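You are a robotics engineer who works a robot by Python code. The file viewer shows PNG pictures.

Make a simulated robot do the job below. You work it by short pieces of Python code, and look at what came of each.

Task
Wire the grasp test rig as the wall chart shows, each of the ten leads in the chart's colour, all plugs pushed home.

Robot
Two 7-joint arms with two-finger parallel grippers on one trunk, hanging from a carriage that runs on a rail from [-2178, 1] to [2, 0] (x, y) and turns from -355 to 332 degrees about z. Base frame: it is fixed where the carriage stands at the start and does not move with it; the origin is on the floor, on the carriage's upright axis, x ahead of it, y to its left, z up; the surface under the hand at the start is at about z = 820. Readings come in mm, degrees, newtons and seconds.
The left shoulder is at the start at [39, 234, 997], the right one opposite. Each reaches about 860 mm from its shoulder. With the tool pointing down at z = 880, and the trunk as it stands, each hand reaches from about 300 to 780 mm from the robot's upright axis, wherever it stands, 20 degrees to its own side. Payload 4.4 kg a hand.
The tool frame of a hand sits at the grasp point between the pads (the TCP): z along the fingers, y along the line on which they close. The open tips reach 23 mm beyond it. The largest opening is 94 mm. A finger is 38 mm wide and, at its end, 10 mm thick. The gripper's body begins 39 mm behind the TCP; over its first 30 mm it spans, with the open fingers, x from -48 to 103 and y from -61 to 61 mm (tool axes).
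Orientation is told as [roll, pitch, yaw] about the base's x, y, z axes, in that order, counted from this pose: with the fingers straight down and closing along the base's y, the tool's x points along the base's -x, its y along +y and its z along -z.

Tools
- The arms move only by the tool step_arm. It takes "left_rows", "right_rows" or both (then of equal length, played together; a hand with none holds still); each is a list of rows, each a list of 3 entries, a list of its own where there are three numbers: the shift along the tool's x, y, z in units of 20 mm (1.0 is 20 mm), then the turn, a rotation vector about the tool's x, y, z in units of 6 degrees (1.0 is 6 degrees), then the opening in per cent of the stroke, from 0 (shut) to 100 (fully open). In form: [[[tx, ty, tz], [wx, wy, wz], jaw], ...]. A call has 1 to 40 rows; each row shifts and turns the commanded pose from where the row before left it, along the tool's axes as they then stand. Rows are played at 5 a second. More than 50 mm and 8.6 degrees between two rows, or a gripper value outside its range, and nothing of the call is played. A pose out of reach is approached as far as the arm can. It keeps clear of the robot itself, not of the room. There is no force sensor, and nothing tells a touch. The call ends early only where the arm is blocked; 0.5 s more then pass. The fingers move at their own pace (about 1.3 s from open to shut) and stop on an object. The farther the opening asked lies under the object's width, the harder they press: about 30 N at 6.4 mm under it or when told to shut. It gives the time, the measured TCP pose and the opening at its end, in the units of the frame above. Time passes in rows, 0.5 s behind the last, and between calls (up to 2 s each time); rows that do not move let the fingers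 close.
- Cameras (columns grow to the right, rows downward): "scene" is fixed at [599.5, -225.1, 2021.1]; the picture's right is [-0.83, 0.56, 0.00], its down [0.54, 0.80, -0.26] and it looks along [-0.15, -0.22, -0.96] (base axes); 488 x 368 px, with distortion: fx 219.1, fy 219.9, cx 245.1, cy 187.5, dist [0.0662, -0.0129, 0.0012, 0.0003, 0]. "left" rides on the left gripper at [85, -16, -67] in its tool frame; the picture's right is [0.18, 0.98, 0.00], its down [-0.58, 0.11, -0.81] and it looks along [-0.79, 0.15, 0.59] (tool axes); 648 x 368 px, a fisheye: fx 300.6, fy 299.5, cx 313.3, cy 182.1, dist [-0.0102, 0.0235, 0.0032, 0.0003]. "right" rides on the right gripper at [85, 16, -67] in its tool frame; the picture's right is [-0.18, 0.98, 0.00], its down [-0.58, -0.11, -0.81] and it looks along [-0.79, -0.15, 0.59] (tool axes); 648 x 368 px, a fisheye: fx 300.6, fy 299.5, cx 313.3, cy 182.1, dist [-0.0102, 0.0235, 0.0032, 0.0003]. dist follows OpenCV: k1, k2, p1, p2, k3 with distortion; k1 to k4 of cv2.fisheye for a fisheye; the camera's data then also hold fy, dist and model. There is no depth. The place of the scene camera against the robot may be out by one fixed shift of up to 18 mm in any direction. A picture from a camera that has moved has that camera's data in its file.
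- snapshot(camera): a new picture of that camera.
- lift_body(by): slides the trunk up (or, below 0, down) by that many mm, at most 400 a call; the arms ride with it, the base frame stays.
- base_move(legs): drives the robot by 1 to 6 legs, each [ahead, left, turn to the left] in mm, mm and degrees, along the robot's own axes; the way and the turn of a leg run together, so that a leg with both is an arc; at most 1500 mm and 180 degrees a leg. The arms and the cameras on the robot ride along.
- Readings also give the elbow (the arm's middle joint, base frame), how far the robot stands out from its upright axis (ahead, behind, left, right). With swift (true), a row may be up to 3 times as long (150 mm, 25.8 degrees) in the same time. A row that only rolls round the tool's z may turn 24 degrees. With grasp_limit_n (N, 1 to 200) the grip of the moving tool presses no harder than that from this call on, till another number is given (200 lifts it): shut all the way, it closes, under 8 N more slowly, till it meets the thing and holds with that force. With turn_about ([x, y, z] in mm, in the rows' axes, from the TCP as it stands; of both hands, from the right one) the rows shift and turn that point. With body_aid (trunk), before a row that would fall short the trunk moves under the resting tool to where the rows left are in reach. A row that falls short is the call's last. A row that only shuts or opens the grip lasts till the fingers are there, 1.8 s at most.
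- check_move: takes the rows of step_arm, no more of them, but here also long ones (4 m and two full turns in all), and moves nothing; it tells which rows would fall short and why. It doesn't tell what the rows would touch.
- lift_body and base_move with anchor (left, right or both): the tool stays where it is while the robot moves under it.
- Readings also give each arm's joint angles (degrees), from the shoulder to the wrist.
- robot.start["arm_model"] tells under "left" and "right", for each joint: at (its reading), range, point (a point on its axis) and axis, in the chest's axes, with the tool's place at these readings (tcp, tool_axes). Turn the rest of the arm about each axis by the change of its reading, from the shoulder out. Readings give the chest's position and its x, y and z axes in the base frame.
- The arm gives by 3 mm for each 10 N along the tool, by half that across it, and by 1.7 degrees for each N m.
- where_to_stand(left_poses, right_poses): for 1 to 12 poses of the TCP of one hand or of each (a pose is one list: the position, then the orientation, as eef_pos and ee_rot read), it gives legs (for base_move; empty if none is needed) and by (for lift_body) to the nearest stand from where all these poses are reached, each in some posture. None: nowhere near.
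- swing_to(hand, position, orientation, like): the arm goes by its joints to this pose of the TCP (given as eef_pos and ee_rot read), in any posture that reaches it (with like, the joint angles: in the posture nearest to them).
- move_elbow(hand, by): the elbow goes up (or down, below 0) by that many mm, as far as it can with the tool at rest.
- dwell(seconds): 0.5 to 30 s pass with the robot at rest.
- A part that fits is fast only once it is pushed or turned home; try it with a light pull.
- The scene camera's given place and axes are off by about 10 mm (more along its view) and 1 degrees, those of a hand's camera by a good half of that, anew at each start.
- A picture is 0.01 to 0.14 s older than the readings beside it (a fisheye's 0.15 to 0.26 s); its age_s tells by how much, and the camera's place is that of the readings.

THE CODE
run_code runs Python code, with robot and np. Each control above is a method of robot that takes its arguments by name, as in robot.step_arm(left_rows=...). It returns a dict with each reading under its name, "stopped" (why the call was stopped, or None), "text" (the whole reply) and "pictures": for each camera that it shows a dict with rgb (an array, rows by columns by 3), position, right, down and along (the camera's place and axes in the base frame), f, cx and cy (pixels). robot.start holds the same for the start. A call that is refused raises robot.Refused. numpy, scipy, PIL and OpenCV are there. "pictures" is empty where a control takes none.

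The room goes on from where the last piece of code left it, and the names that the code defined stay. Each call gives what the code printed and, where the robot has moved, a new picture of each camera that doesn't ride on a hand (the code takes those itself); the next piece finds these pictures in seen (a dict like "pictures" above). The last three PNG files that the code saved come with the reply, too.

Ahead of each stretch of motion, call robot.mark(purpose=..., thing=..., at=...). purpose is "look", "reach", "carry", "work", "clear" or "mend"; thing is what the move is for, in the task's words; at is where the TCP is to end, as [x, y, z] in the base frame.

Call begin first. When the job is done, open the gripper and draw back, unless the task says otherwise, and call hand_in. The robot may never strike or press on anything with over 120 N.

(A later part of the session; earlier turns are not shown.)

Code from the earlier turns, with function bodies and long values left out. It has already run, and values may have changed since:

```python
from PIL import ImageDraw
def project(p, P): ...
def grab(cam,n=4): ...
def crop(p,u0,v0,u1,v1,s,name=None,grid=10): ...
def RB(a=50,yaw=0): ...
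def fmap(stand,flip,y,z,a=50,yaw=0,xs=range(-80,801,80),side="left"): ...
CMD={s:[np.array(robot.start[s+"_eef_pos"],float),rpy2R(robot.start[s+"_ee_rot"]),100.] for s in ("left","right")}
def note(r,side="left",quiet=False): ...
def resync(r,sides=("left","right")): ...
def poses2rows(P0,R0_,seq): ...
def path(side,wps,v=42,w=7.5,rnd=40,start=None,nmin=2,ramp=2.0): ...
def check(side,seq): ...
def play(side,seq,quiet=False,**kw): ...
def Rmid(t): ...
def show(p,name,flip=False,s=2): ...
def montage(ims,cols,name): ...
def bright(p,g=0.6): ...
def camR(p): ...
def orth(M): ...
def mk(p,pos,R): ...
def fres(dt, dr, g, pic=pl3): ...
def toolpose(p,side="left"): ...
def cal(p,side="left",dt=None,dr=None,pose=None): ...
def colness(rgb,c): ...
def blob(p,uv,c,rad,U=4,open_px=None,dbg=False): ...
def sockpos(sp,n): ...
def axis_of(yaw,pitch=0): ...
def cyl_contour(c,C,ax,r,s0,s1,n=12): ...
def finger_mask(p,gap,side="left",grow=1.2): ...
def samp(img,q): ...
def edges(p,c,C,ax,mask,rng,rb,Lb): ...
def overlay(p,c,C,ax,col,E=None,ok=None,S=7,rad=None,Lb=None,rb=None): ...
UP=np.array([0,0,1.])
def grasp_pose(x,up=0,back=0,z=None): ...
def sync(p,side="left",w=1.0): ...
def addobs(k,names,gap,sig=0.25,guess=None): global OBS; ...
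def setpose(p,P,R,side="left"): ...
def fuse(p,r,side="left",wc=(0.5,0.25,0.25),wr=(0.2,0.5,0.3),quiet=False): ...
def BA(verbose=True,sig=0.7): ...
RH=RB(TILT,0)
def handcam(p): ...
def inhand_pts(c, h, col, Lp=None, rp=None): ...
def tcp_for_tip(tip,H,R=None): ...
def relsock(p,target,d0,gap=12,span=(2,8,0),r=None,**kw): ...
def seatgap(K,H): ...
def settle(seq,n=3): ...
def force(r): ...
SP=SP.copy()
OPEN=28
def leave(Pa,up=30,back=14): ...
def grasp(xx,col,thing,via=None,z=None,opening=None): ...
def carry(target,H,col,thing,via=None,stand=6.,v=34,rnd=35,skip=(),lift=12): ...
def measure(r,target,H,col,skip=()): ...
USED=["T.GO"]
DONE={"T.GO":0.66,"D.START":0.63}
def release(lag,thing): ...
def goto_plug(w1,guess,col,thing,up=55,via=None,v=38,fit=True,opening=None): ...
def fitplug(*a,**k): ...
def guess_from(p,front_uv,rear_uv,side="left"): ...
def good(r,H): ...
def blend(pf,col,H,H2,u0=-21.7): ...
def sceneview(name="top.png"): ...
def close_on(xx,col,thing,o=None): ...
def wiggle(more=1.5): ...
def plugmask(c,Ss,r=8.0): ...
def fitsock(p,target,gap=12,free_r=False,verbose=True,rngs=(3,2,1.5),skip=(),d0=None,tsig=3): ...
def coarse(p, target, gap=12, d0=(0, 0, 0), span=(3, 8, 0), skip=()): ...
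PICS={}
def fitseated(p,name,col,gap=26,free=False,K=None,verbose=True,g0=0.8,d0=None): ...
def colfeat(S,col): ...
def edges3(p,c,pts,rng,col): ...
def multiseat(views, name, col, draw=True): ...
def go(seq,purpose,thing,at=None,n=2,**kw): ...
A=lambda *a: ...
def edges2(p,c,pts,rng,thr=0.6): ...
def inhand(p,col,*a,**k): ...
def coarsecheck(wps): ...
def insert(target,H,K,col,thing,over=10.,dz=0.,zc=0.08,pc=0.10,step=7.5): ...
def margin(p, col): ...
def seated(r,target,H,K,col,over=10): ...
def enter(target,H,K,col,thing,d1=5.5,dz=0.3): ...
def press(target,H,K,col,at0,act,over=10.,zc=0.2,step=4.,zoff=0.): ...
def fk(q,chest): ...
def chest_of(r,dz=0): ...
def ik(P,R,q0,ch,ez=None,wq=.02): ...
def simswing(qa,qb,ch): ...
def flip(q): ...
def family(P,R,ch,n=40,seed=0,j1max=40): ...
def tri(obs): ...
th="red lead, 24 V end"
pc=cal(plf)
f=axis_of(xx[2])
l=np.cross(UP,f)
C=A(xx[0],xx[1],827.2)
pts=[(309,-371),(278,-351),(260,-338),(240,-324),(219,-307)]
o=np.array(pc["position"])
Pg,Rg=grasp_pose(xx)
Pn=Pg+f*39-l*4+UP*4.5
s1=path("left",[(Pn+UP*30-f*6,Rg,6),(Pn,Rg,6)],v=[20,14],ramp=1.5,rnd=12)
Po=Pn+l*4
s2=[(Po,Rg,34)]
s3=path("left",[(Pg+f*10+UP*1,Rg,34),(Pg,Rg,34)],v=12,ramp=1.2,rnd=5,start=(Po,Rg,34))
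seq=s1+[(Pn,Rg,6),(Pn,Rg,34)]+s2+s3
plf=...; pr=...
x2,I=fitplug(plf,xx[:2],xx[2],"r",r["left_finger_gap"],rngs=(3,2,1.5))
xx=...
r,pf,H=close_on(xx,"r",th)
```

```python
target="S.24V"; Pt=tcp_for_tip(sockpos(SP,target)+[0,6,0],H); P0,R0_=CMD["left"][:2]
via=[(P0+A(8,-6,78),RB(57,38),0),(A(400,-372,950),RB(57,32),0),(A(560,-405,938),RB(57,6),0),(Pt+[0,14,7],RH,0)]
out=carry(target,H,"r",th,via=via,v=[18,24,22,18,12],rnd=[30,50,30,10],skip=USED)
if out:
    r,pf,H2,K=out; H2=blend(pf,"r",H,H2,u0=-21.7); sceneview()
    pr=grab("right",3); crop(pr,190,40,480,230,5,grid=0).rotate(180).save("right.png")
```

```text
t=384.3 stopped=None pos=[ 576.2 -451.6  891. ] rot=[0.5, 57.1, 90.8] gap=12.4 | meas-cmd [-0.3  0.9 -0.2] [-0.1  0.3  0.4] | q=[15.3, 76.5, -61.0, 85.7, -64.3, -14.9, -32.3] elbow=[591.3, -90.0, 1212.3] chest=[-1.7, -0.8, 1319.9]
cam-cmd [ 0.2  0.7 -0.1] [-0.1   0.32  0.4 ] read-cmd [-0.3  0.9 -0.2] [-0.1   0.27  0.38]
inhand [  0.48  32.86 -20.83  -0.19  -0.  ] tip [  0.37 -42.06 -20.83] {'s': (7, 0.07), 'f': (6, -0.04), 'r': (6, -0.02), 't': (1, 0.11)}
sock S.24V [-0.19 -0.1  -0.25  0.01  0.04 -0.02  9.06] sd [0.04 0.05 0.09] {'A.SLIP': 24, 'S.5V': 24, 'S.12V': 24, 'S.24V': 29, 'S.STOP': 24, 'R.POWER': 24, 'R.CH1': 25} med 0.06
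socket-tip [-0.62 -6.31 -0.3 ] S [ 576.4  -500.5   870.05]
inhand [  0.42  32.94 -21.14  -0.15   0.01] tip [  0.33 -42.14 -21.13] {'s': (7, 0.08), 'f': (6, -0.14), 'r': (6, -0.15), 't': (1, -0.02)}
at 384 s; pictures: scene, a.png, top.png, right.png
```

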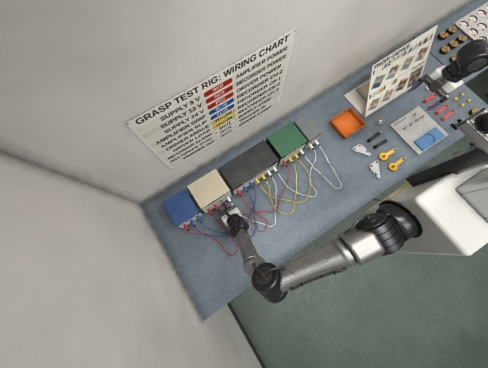

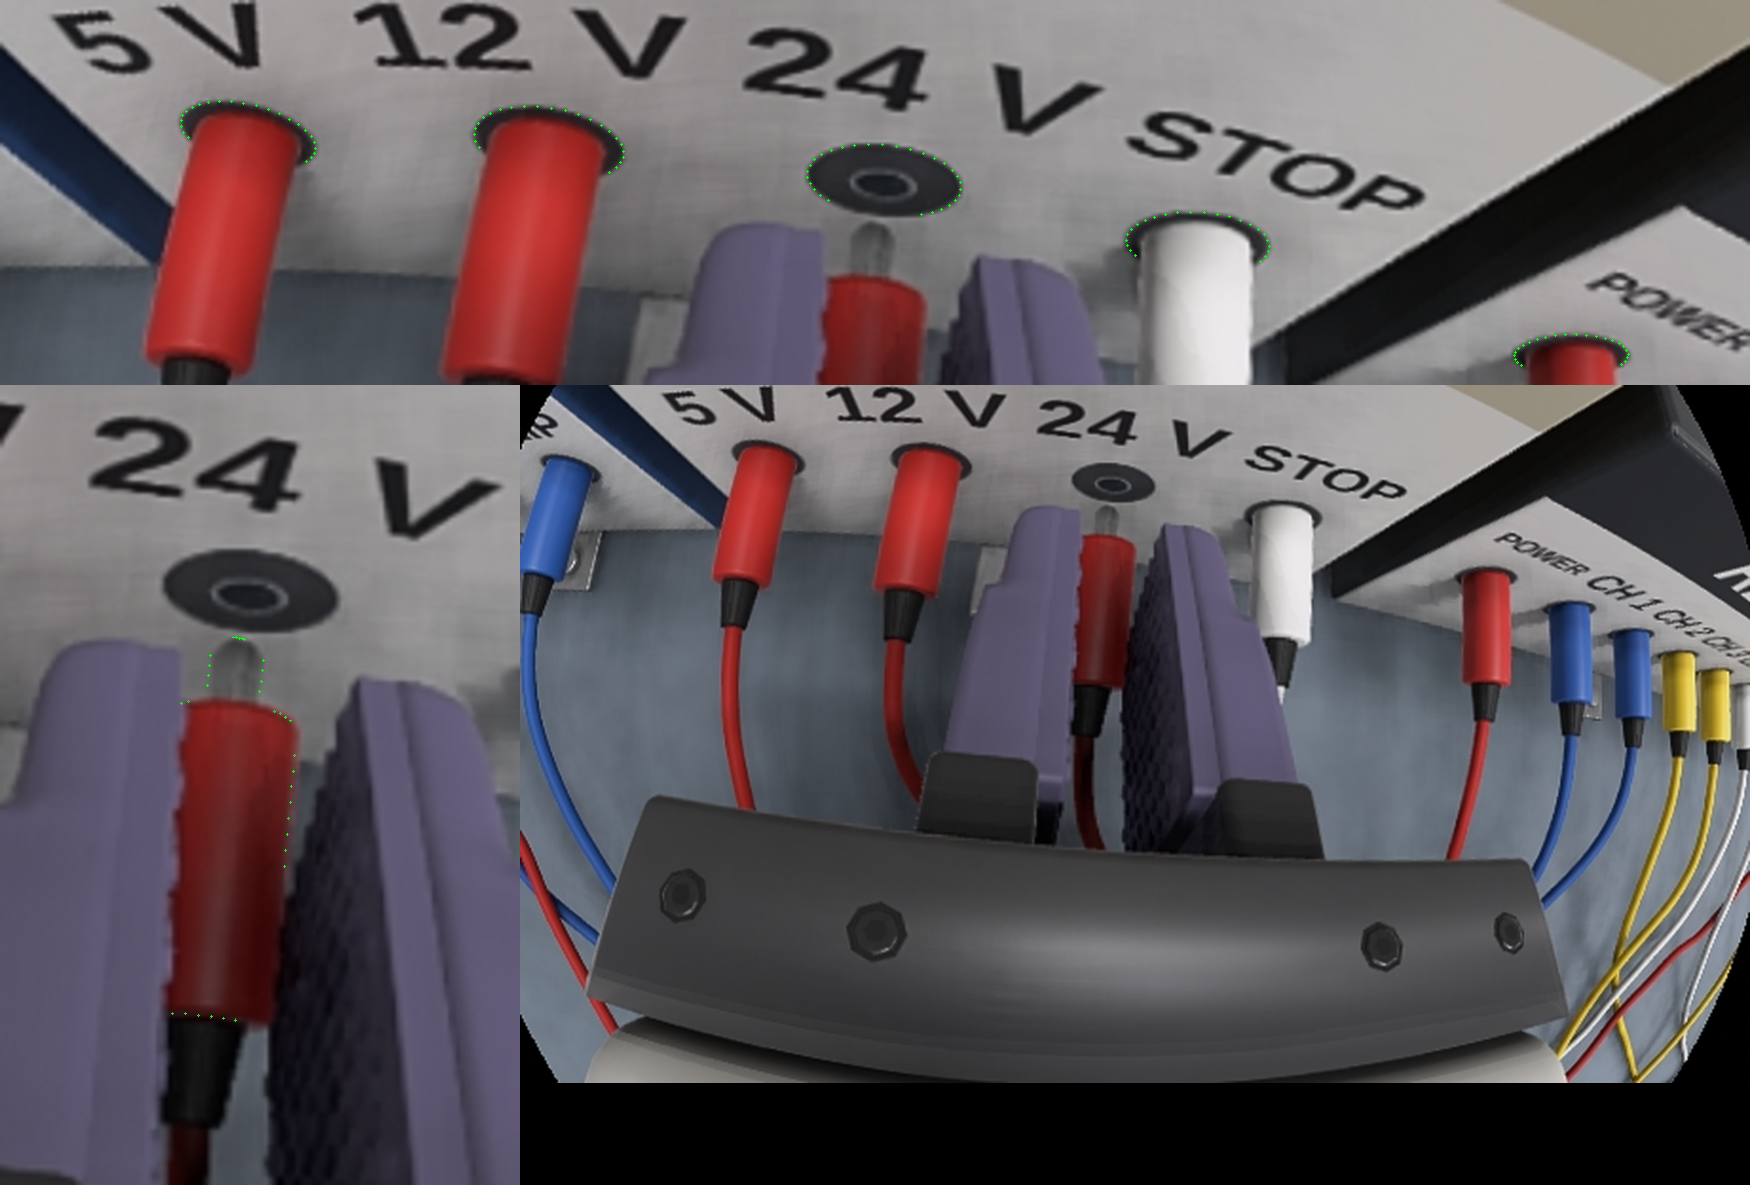

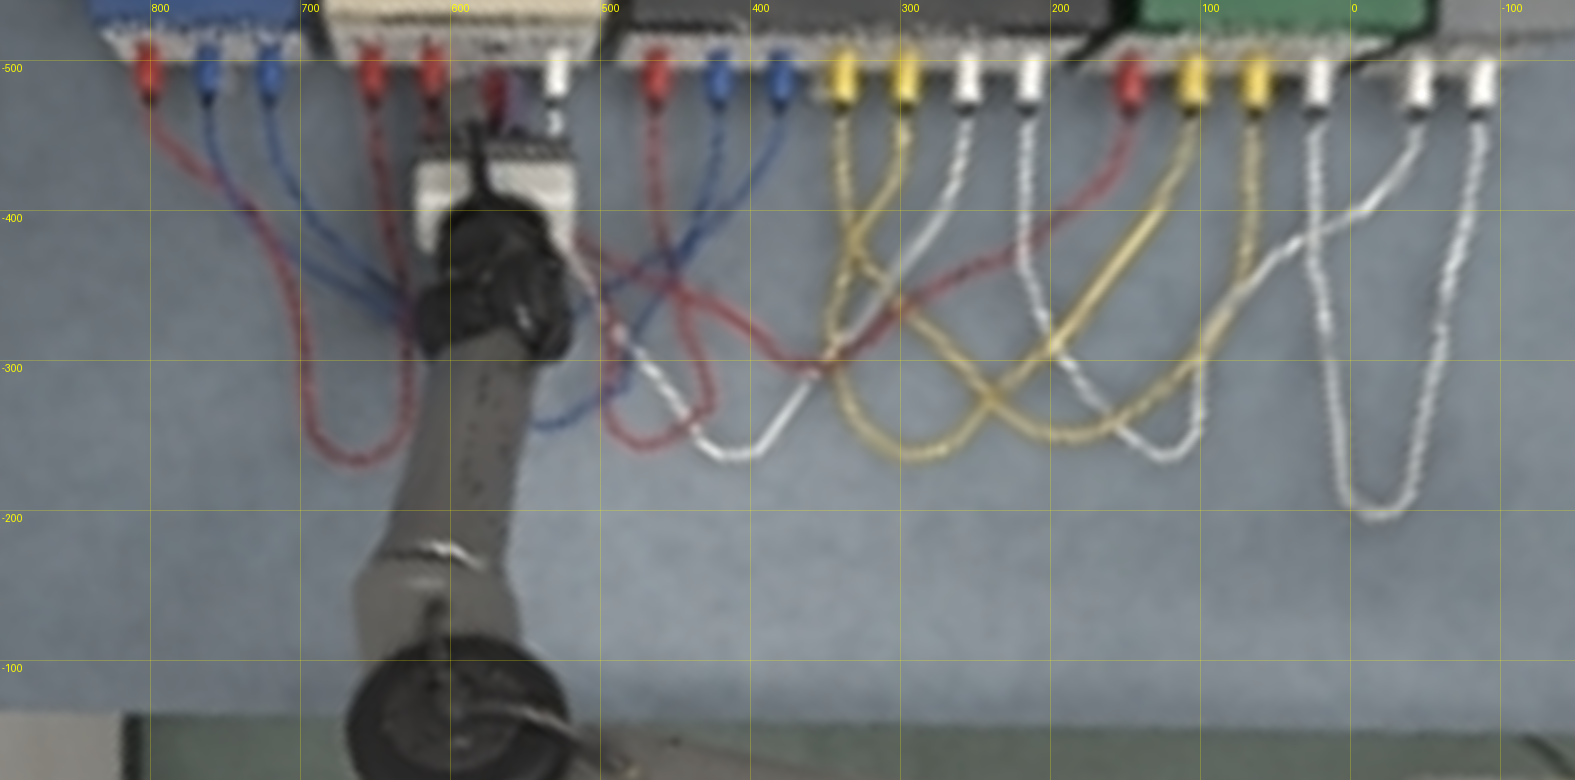

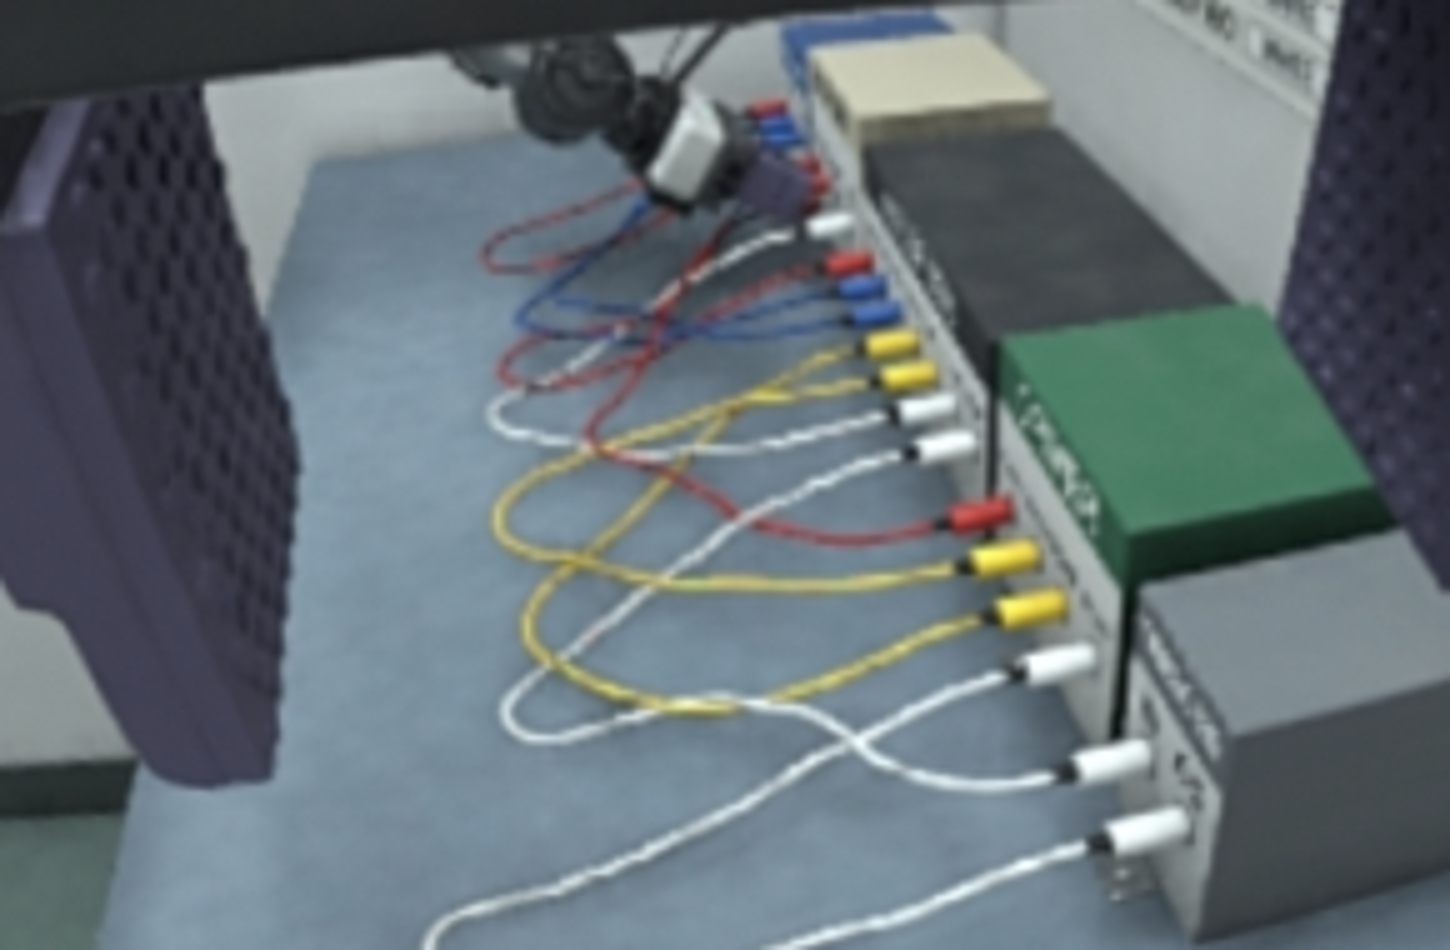

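```python
H2["tip"][0]=0.2
r,lag,gap,H3,at0,act=enter(target,H2,K,"r",th)
```

```text
t=385.4 stopped=None pos=[ 577.3 -462.4  890.6] rot=[-0.2, 57.1, 89.6] gap=11.9 | meas-cmd [ 1.1  1.5 -1.2] [ 0.1 -0.1 -0.2] | q=[16.6, 75.5, -60.8, 84.4, -64.2, -13.3, -33.4] elbow=[589.6, -94.9, 1209.6] chest=[-0.7, 0.4, 1321.6]
sock S.24V [-0.52 -3.19  0.07 -0.01  0.08  0.03  9.06] sd [0.06 0.06 0.12] {'S.5V': 25, 'S.12V': 24, 'S.24V': 21, 'S.STOP': 24, 'R.POWER': 24, 'R.CH1': 24} med 0.05
inhand [  0.45  32.74 -20.65  -0.75] front edge, ring margin px [78.8 10.1]
trunk [ 0.046 -0.     0.011] hand minus command [ 0.33  3.09 -0.32] FACE minus socket [0.19 6.97 0.8 ]
hand relative to the aimed axis [ 0.33 -2.41 -0.02]
at 385 s; pictures: scene, a.png
```

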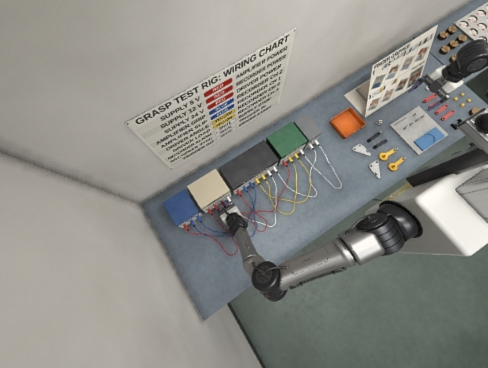

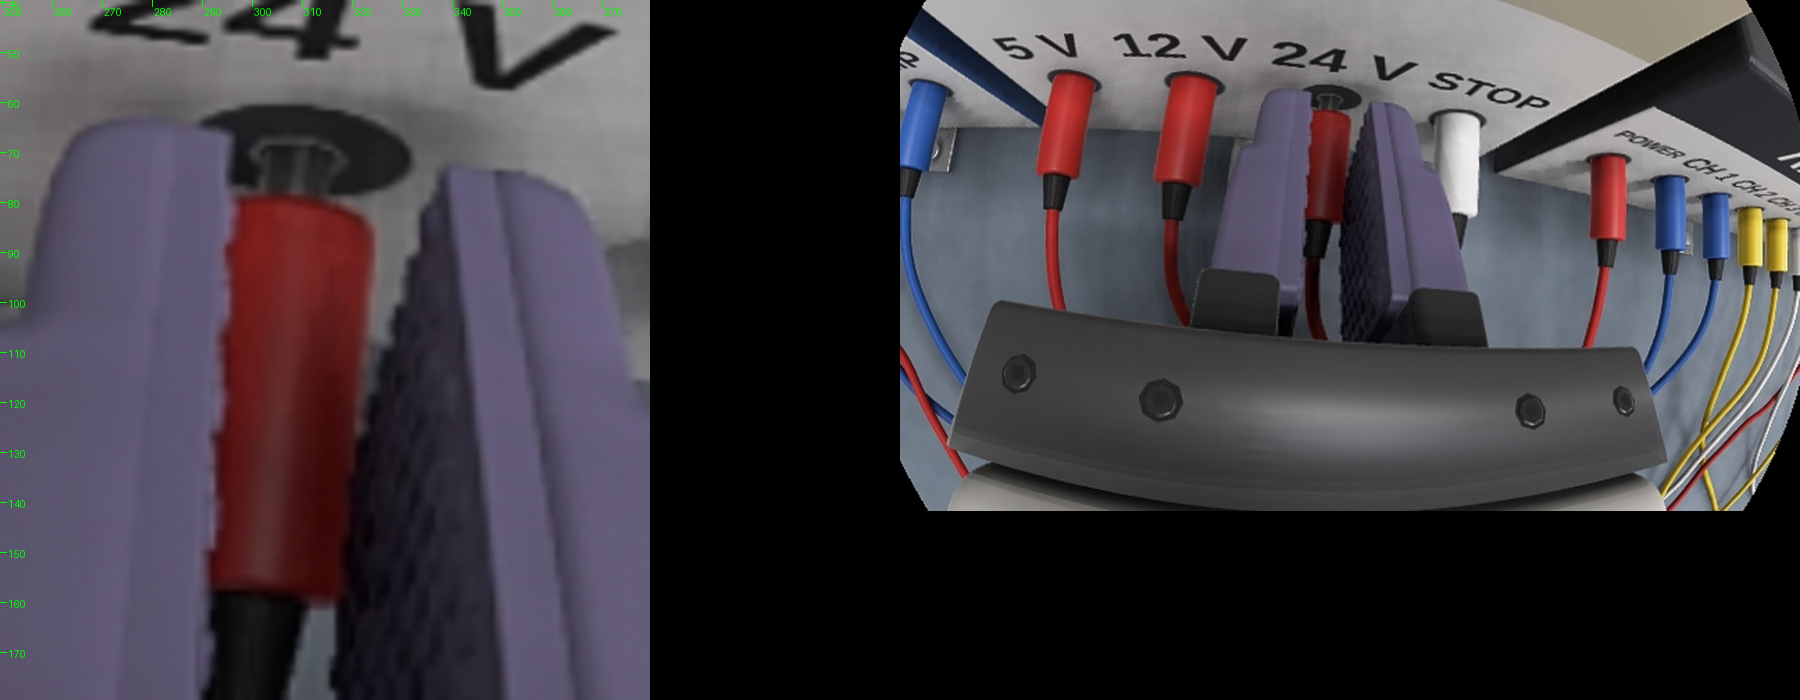

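```python
r,lag,gap,H3=press(target,H2,K,"r",at0,act,zc=0.17,zoff=-0.2)
```

```text
t=386.9 stopped=None pos=[ 576.9 -468.3  890.5] rot=[-0.4, 56.7, 89.2] gap=11.9 | meas-cmd [ 0.4  9.8 -2.5] [ 1.3 -0.2 -0.5] | q=[20.1, 74.8, -63.7, 82.9, -63.8, -12.3, -33.7] elbow=[586.5, -102.1, 1210.1] chest=[-1.2, 3.7, 1321.3]
sock S.24V [ -0.34 -10.66   2.67  -0.     0.07  -0.04   9.06] sd [0.08 0.06 0.13] {'S.5V': 25, 'S.12V': 24, 'S.24V': 11, 'S.STOP': 23, 'R.POWER': 24, 'R.CH1': 24} med 0.06
inhand [  0.16  31.96 -19.12   0.06] front edge, ring margin px [78.9  4.7]
trunk [0.155 0.005 0.011] hand minus command [ 0.15 10.56 -2.92] FACE minus socket [0.28 1.15 0.7 ]
hand z moved -1.42
at 387 s; pictures: scene, a.png
```

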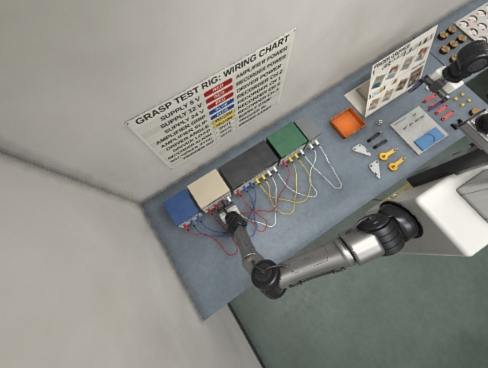

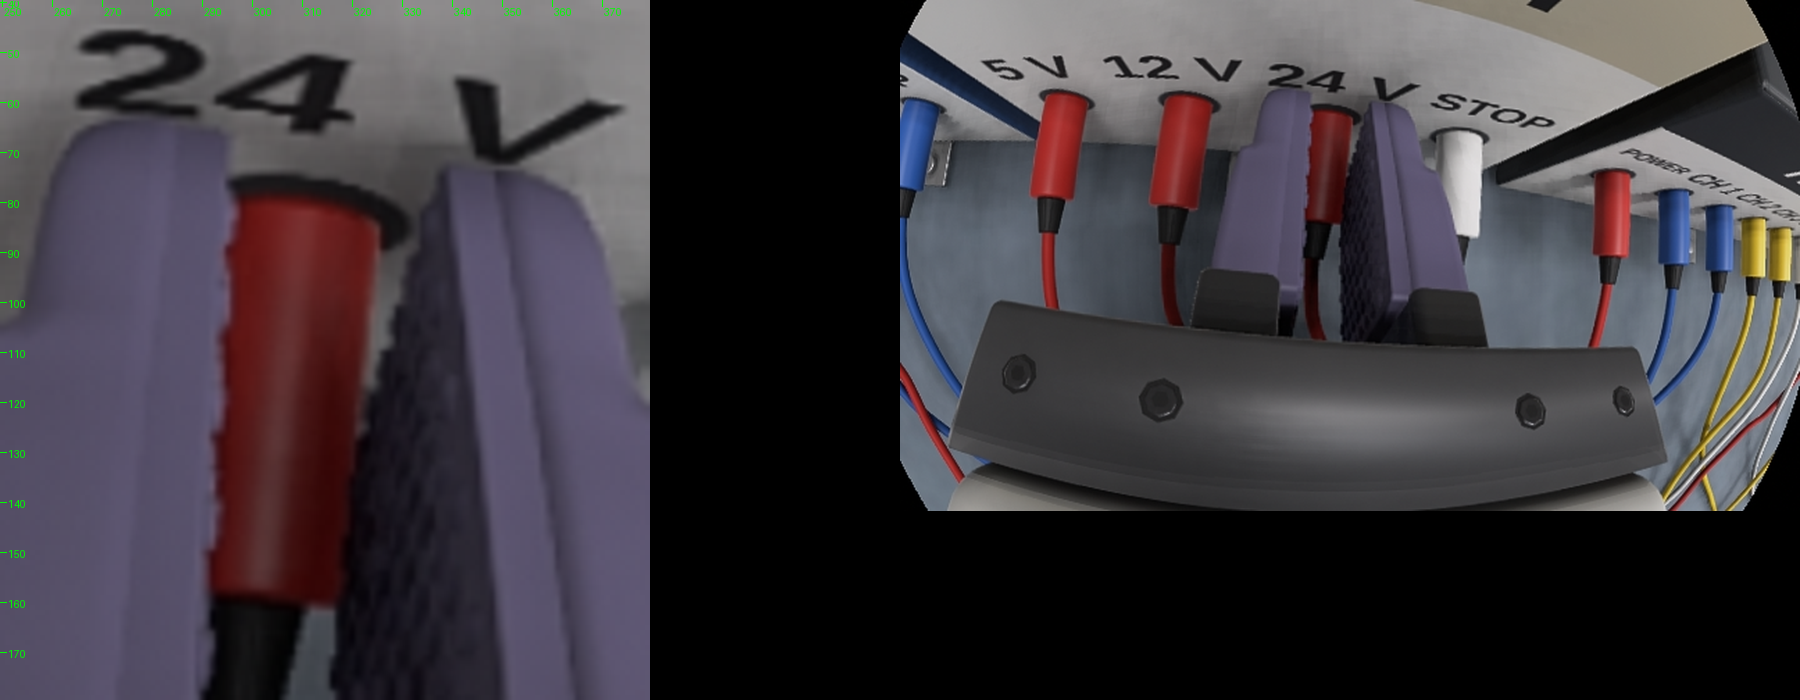

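```python
P0,R0_=CMD["left"][:2]
seq=[(P0+A(0,-0.5,1.0),R0_,0),(P0+A(0,-1.2,1.9),R0_,0)]
r=go(seq,"work",th,at=P0+lag,n=3)
r,lag,gap,H3=seated(r,target,H3,K,"r"); print("hand z moved",round(float((CMD["left"][0]+lag-act)[2]),2))
```

```text
t=388.0 stopped=None pos=[ 577.1 -467.8  890.6] rot=[-0.6, 56.5, 89.0] gap=11.9 | meas-cmd [ 0.6 11.5 -4.3] [ 1.5 -0.3 -0.5] | q=[20.5, 74.9, -64.0, 83.1, -63.0, -12.3, -34.5] elbow=[586.7, -101.6, 1208.6] chest=[-1.2, 3.8, 1321.3]
sock S.24V [ -0.27 -11.59   3.75  -0.01   0.04  -0.06   9.05] sd [0.08 0.06 0.13] {'S.5V': 24, 'S.12V': 24, 'S.24V': 11, 'S.STOP': 20, 'R.POWER': 24, 'R.CH1': 24} med 0.07
inhand [  0.18  32.07 -19.77   0.03] front edge, ring margin px [79.   3.5]
trunk [0.16  0.005 0.011] hand minus command [ 0.08 11.49 -4.  ] FACE minus socket [0.24 0.83 0.78]
hand z moved -0.6
at 388 s; pictures: scene, a.png
```

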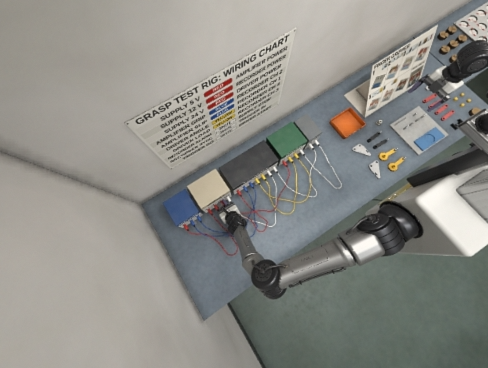

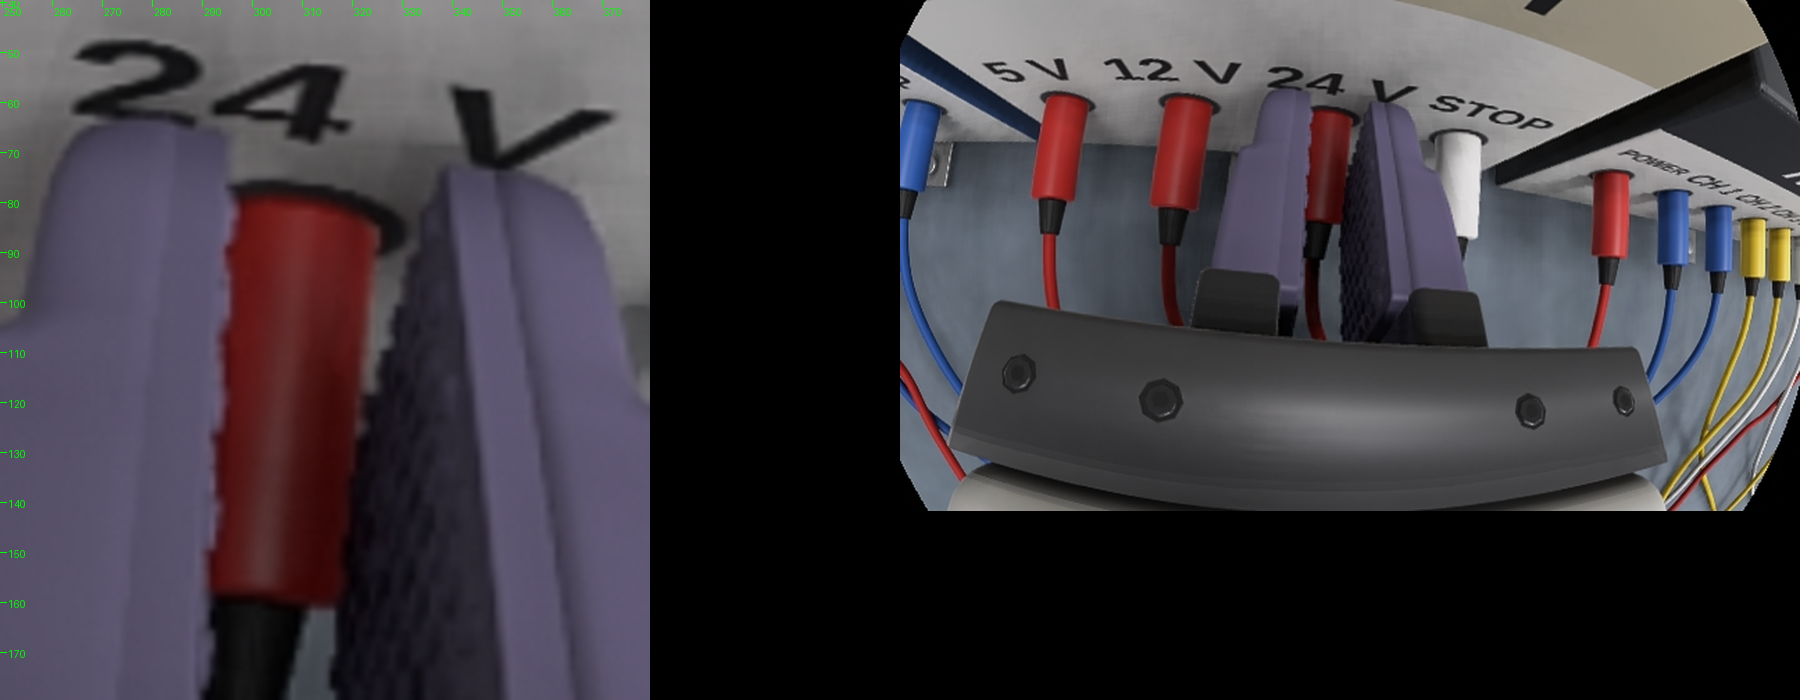

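```python
P0,R0_=CMD["left"][:2]
r=go([(P0+A(0,-0.2,1.4),R0_,0)],"work",th,at=P0+lag,n=3)
r,lag,gap,H3=seated(r,target,H3,K,"r"); print("hand z moved",round(float((CMD["left"][0]+lag-act)[2]),2))
```

```text
t=388.9 stopped=None pos=[ 577.3 -467.8  891.9] rot=[-0.5, 56.3, 89.0] gap=11.9 | meas-cmd [ 0.8 11.7 -4.4] [ 1.7 -0.3 -0.6] | q=[20.7, 75.0, -64.1, 83.1, -62.7, -12.0, -34.7] elbow=[586.6, -101.0, 1208.5] chest=[-1.4, 3.9, 1321.3]
sock S.24V [ -0.33 -11.46   4.26  -0.01   0.04  -0.06   9.05] sd [0.09 0.06 0.13] {'S.5V': 25, 'S.12V': 24, 'S.24V': 10, 'S.STOP': 19, 'R.POWER': 24, 'R.CH1': 24} med 0.06
inhand [  0.21  32.26 -20.27   0.06] front edge, ring margin px [79.5  2.3]
trunk [0.166 0.016 0.006] hand minus command [ 0.13 11.36 -4.51] FACE minus socket [0.31 0.39 1.06]
hand z moved 0.29
at 389 s; pictures: scene, a.png
```

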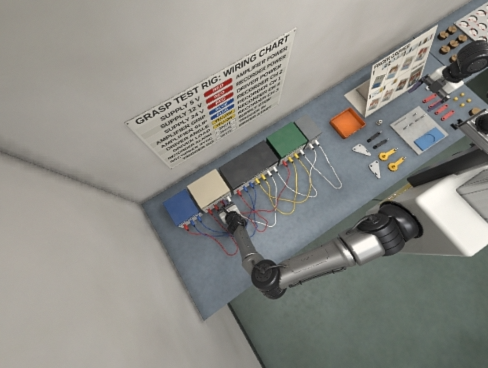

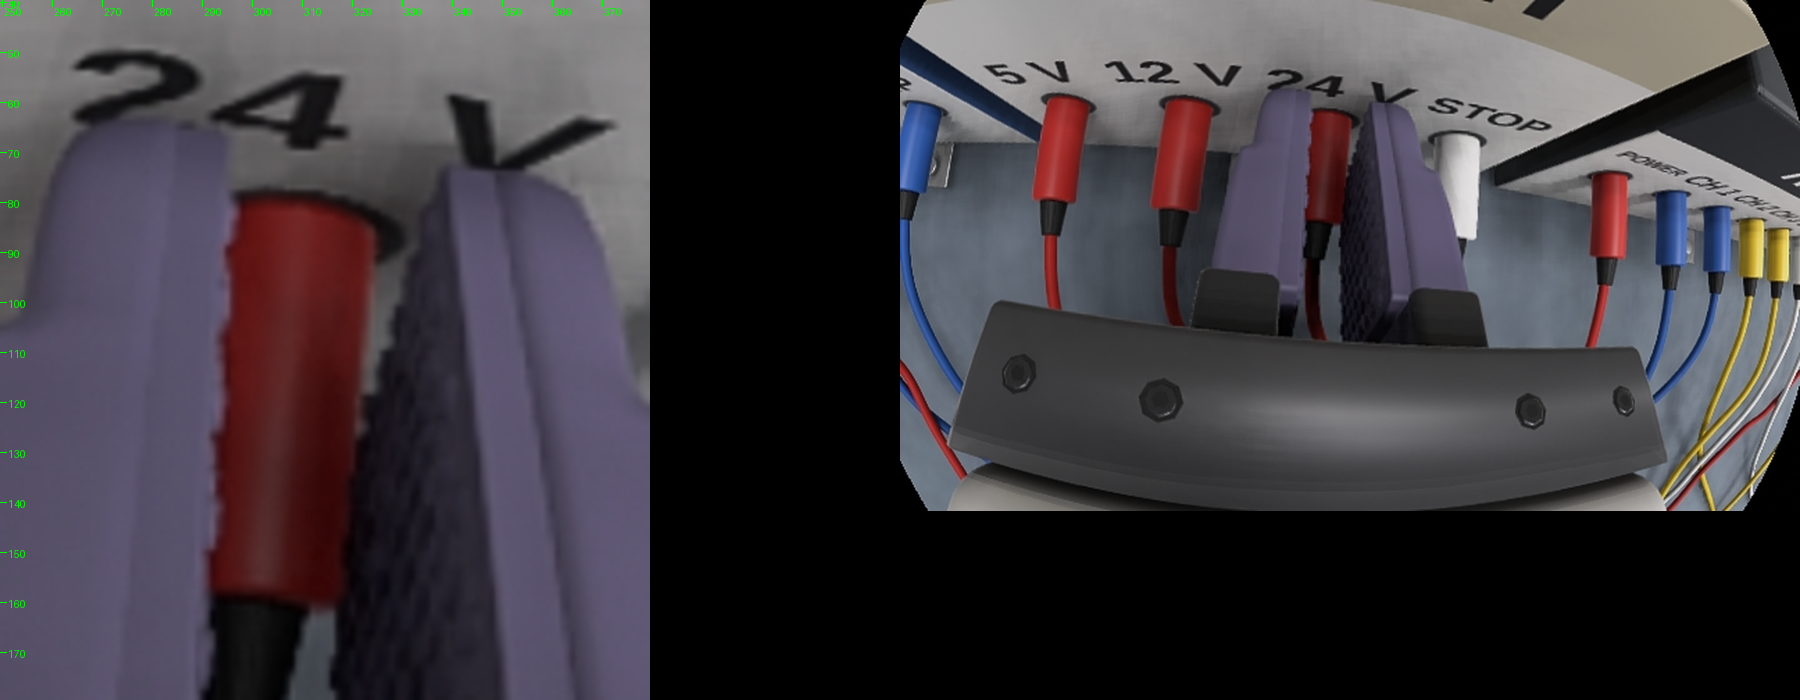

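```python
USED.append(target); DONE[target]=gap[1]
print(list(PICS.keys())); print({k:round(float(v),2) for k,v in DONE.items()})
COL={"A.POWER":"r","A.GRIP":"b","A.SLIP":"b","S.5V":"r","S.12V":"r","S.24V":"r","S.STOP":"w","R.POWER":"r","R.CH1":"b","R.CH2":"b","R.CH3":"y","R.CH4":"y","R.ALARM":"w","R.SYNC":"w","D.POWER":"r","D.ANGLE":"y","D.LOAD":"y","D.START":"w","T.IN":"w","T.GO":"w"}
plan={"A.POWER":["A.SLIP","A.GRIP"],"A.GRIP":["A.SLIP"],"A.SLIP":["S.24V"],"S.5V":["S.24V","A.SLIP"],"S.12V":["S.24V","A.SLIP"],"S.STOP":["R.CH1","S.24V"],"R.POWER":["S.24V","R.CH1"],"R.CH1":["S.24V"],"R.CH2":["R.CH4","R.CH1"],"R.CH3":["R.CH4","R.CH1"],"R.CH4":["R.CH1"],"R.ALARM":["R.CH4","R.CH1"],"R.SYNC":["R.CH4"],"D.POWER":["R.CH4"],"D.ANGLE":["R.CH4"]}
ims=[]
for n,vs in plan.items():
    try:
        x,im=multiseat([(PICS[v],12,(0,0,0)) for v in vs if v in PICS],n,COL[n],draw=False); ims.append(im[0].resize((380,380)))
        ImageDraw.Draw(ims[-1]).text((4,4),n,fill=(0,255,0))
    except Exception as e: print(n,"failed",e)
montage(ims,5,"a.png")
```

```text
['T.IN', 'R.SYNC', 'D.ANGLE', 'R.POWER', 'S.12V', 'R.ALARM', 'S.STOP', 'S.5V', 'A.POWER', 'R.CH2', 'A.GRIP', 'R.CH4', 'R.CH1', 'A.SLIP', 'S.24V']
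{'T.GO': 0.66, 'D.START': 0.63, 'R.CH3': 0.87, 'D.LOAD': 0.44, 'D.POWER': 1.26, 'T.IN': 0.26, 'R.SYNC': 0.55, 'D.ANGLE': 0.09, 'R.POWER': 1.0, 'S.12V': 0.67, 'R.ALARM': 0.44, 'S.STOP': 0.34, 'S.5V': 0.98, 'A.POWER': 0.27, 'R.CH2': 0.47, 'A.GRIP': 0.62, 'R.CH4': 0.5, 'R.CH1': 0.31, 'A.SLIP': 0.41, 'S.24V': 0.39}
A.POWER gap,yaw,pitch,dx,dz,rb,Lb [ 0.41  2.49  0.01 -0.11 -0.05  6.77 29.45] sd [0.06 0.29 0.62] rear 29.86 [41, 40]
A.GRIP gap,yaw,pitch,dx,dz,rb,Lb [ 0.37  0.51 -2.55  0.15  0.03  6.73 29.35] sd [0.19 0.45 1.52] rear 29.72 [39]
A.SLIP gap,yaw,pitch,dx,dz,rb,Lb [ 0.19  0.57 -0.45  0.09  0.1   6.72 29.4 ] sd [0.21 1.52 1.4 ] rear 29.59 [29]
S.5V gap,yaw,pitch,dx,dz,rb,Lb [ 0.46  2.84 -0.29 -0.05  0.13  6.82 29.41] sd [0.04 0.19 0.29] rear 29.87 [41, 41]
S.12V gap,yaw,pitch,dx,dz,rb,Lb [ 0.23  0.17  0.69  0.1  -0.03  6.84 29.52] sd [0.04 0.18 0.31] rear 29.76 [40, 41]
S.STOP gap,yaw,pitch,dx,dz,rb,Lb [ 0.15 -0.32  0.82  0.02 -0.1   6.99 29.51] sd [0.04 0.22 0.3 ] rear 29.67 [41, 23]
R.POWER gap,yaw,pitch,dx,dz,rb,Lb [ 0.3  -0.32  1.72  0.09 -0.01  6.82 29.43] sd [0.04 0.19 0.36] rear 29.73 [41, 41]
R.CH1 gap,yaw,pitch,dx,dz,rb,Lb [ 0.02  0.74  1.09 -0.02  0.03  6.86 29.71] sd [0.21 1.68 1.22] rear 29.73 [41]
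R.CH2 gap,yaw,pitch,dx,dz,rb,Lb [ 0.07  0.04 -0.13  0.04  0.23  6.66 29.38] sd [0.04 0.19 0.33] rear 29.45 [41, 25]
R.CH3 gap,yaw,pitch,dx,dz,rb,Lb [ 0.28  0.23  0.32 -0.01 -0.    6.83 29.43] sd [0.04 0.18 0.36] rear 29.72 [41, 41]
R.CH4 gap,yaw,pitch,dx,dz,rb,Lb [ 0.35 -0.74  0.31  0.06 -0.07  6.94 29.38] sd [0.21 1.53 1.35] rear 29.73 [41]
R.ALARM gap,yaw,pitch,dx,dz,rb,Lb [ 0.3   0.71  1.31  0.33  0.46  6.99 29.57] sd [0.06 0.55 0.61] rear 29.87 [23, 34]
R.SYNC gap,yaw,pitch,dx,dz,rb,Lb [-0.07  2.22  2.97  0.21 -0.14  7.07 29.86] sd [0.21 1.29 1.43] rear 29.8 [31]
D.POWER gap,yaw,pitch,dx,dz,rb,Lb [ 0.72 -1.32  2.45  0.09 -0.12  6.9  29.44] sd [0.22 1.73 1.29] rear 30.16 [41]
D.ANGLE gap,yaw,pitch,dx,dz,rb,Lb [ 0.27 -0.58  0.17  0.03 -0.05  6.92 29.55] sd [0.26 2.17 1.26] rear 29.82 [41]
at 389 s; pictures: a.png
```

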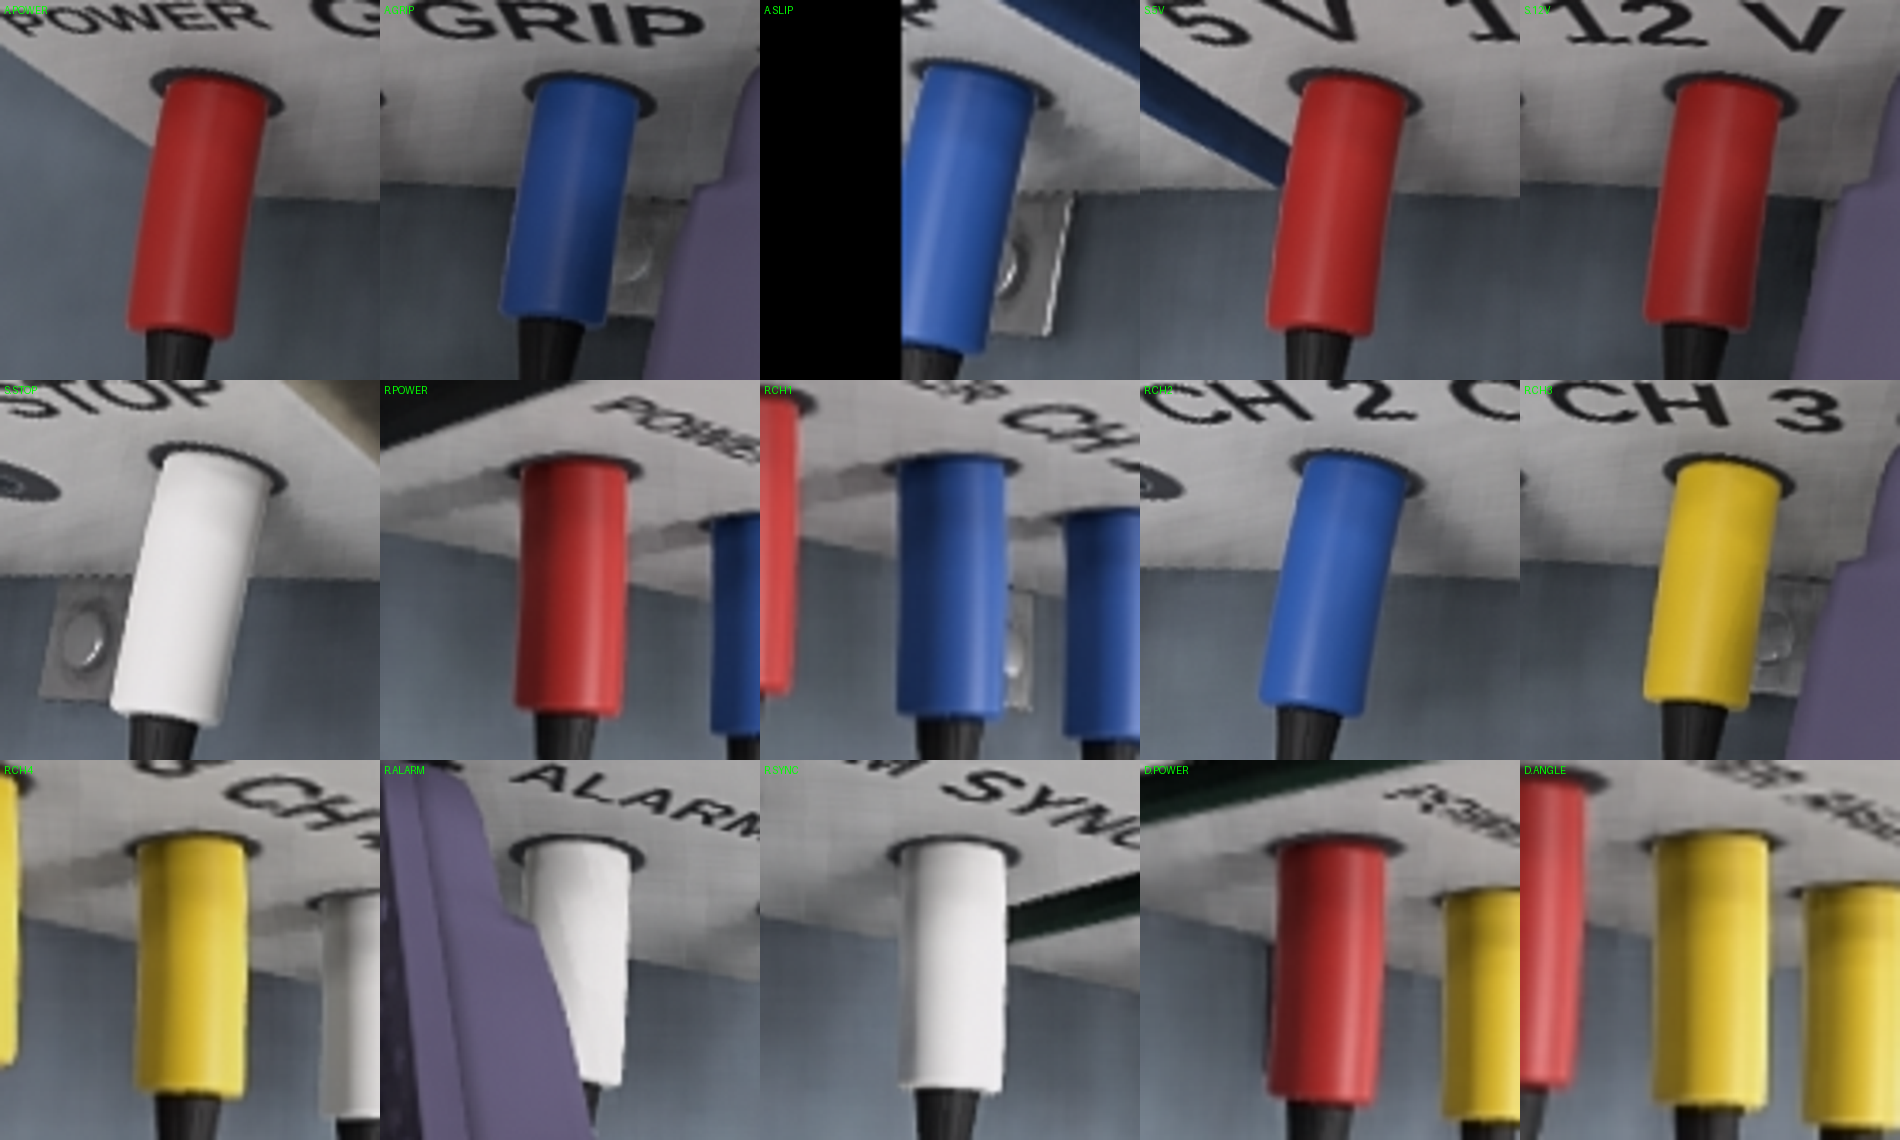

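```python
w1=release(lag,th)
seq=path("left",[w1,(A(540,-432,948),RH,OPEN),(A(200,-432,948),RH,OPEN),(A(160,-452,938),RH,OPEN)],v=[24,34,42,24],rnd=[15,30,25])
r=go(seq,"look","driver POWER plug",n=2)
pl=grab("left",8); plf=fuse(pl,r); show(pl,"left.png"); print(r["left_finger_gap"])
PV=pl
ims=[]
for n in ["R.ALARM","R.SYNC","D.POWER","D.ANGLE","D.LOAD","D.START","T.IN","T.GO"]:
    try:
        x,im=multiseat([(pl,r["left_finger_gap"],(0,0,0))],n,COL[n],draw=False); ims.append(im[0].resize((470,470))); ImageDraw.Draw(ims[-1]).text((4,4),n,fill=(0,255,0))
    except Exception as e: print(n,"failed",e)
montage(ims,4,"a.png"); sceneview()
```

```text
t=393.5 stopped=None pos=[ 159.6 -450.3  936.8] rot=[-0.6, 56.9, 89.2] gap=26.1 | meas-cmd [-0.4  1.7 -1.2] [ 0.1 -0.3 -0.3] | q=[31.5, 43.0, -76.4, 119.3, -16.5, -73.7, -95.6] elbow=[463.1, -203.6, 1075.3] chest=[-1.5, -0.9, 1321.2]
cam-cmd [-0.3  2.  -0. ] [ 0.04 -0.15 -0.44] read-cmd [-0.4  1.7 -1.2] [ 0.1  -0.33 -0.3 ]
26.1
R.ALARM gap,yaw,pitch,dx,dz,rb,Lb [ 0.32  0.28 -0.01  0.    0.01  6.95 29.44] sd [0.25 1.27 1.94] rear 29.76 [37]
R.SYNC gap,yaw,pitch,dx,dz,rb,Lb [ 0.43  0.81 -1.13  0.16  0.05  6.86 29.41] sd [0.25 0.88 2.16] rear 29.83 [38]
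D.POWER gap,yaw,pitch,dx,dz,rb,Lb [ 0.7   0.19  1.64  0.13 -0.01  6.76 28.88] sd [0.25 0.26 2.2 ] rear 29.58 [41]
D.ANGLE gap,yaw,pitch,dx,dz,rb,Lb [ 0.52 -4.23  0.07 -0.07  0.02  6.78 29.5 ] sd [0.4  2.03 4.75] rear 30.02 [6]
D.LOAD gap,yaw,pitch,dx,dz,rb,Lb [ 0.26 -0.74 -1.46 -0.06  0.03  6.64 29.24] sd [0.29 1.43 2.31] rear 29.5 [27]
D.START gap,yaw,pitch,dx,dz,rb,Lb [-0.32  1.65  2.18 -0.77  0.33  5.88 29.45] sd [0.35 2.1  2.63] rear 29.13 [41]
T.IN gap,yaw,pitch,dx,dz,rb,Lb [ 0.31  2.58  1.64  0.19 -0.25  7.16 29.3 ] sd [0.34 2.35 1.89] rear 29.61 [37]
T.GO gap,yaw,pitch,dx,dz,rb,Lb [ 0.38  2.48  1.68 -0.09  0.14  6.77 28.87] sd [0.36 2.83 1.87] rear 29.25 [27]
at 394 s; pictures: scene, left.png, a.png, top.png
```

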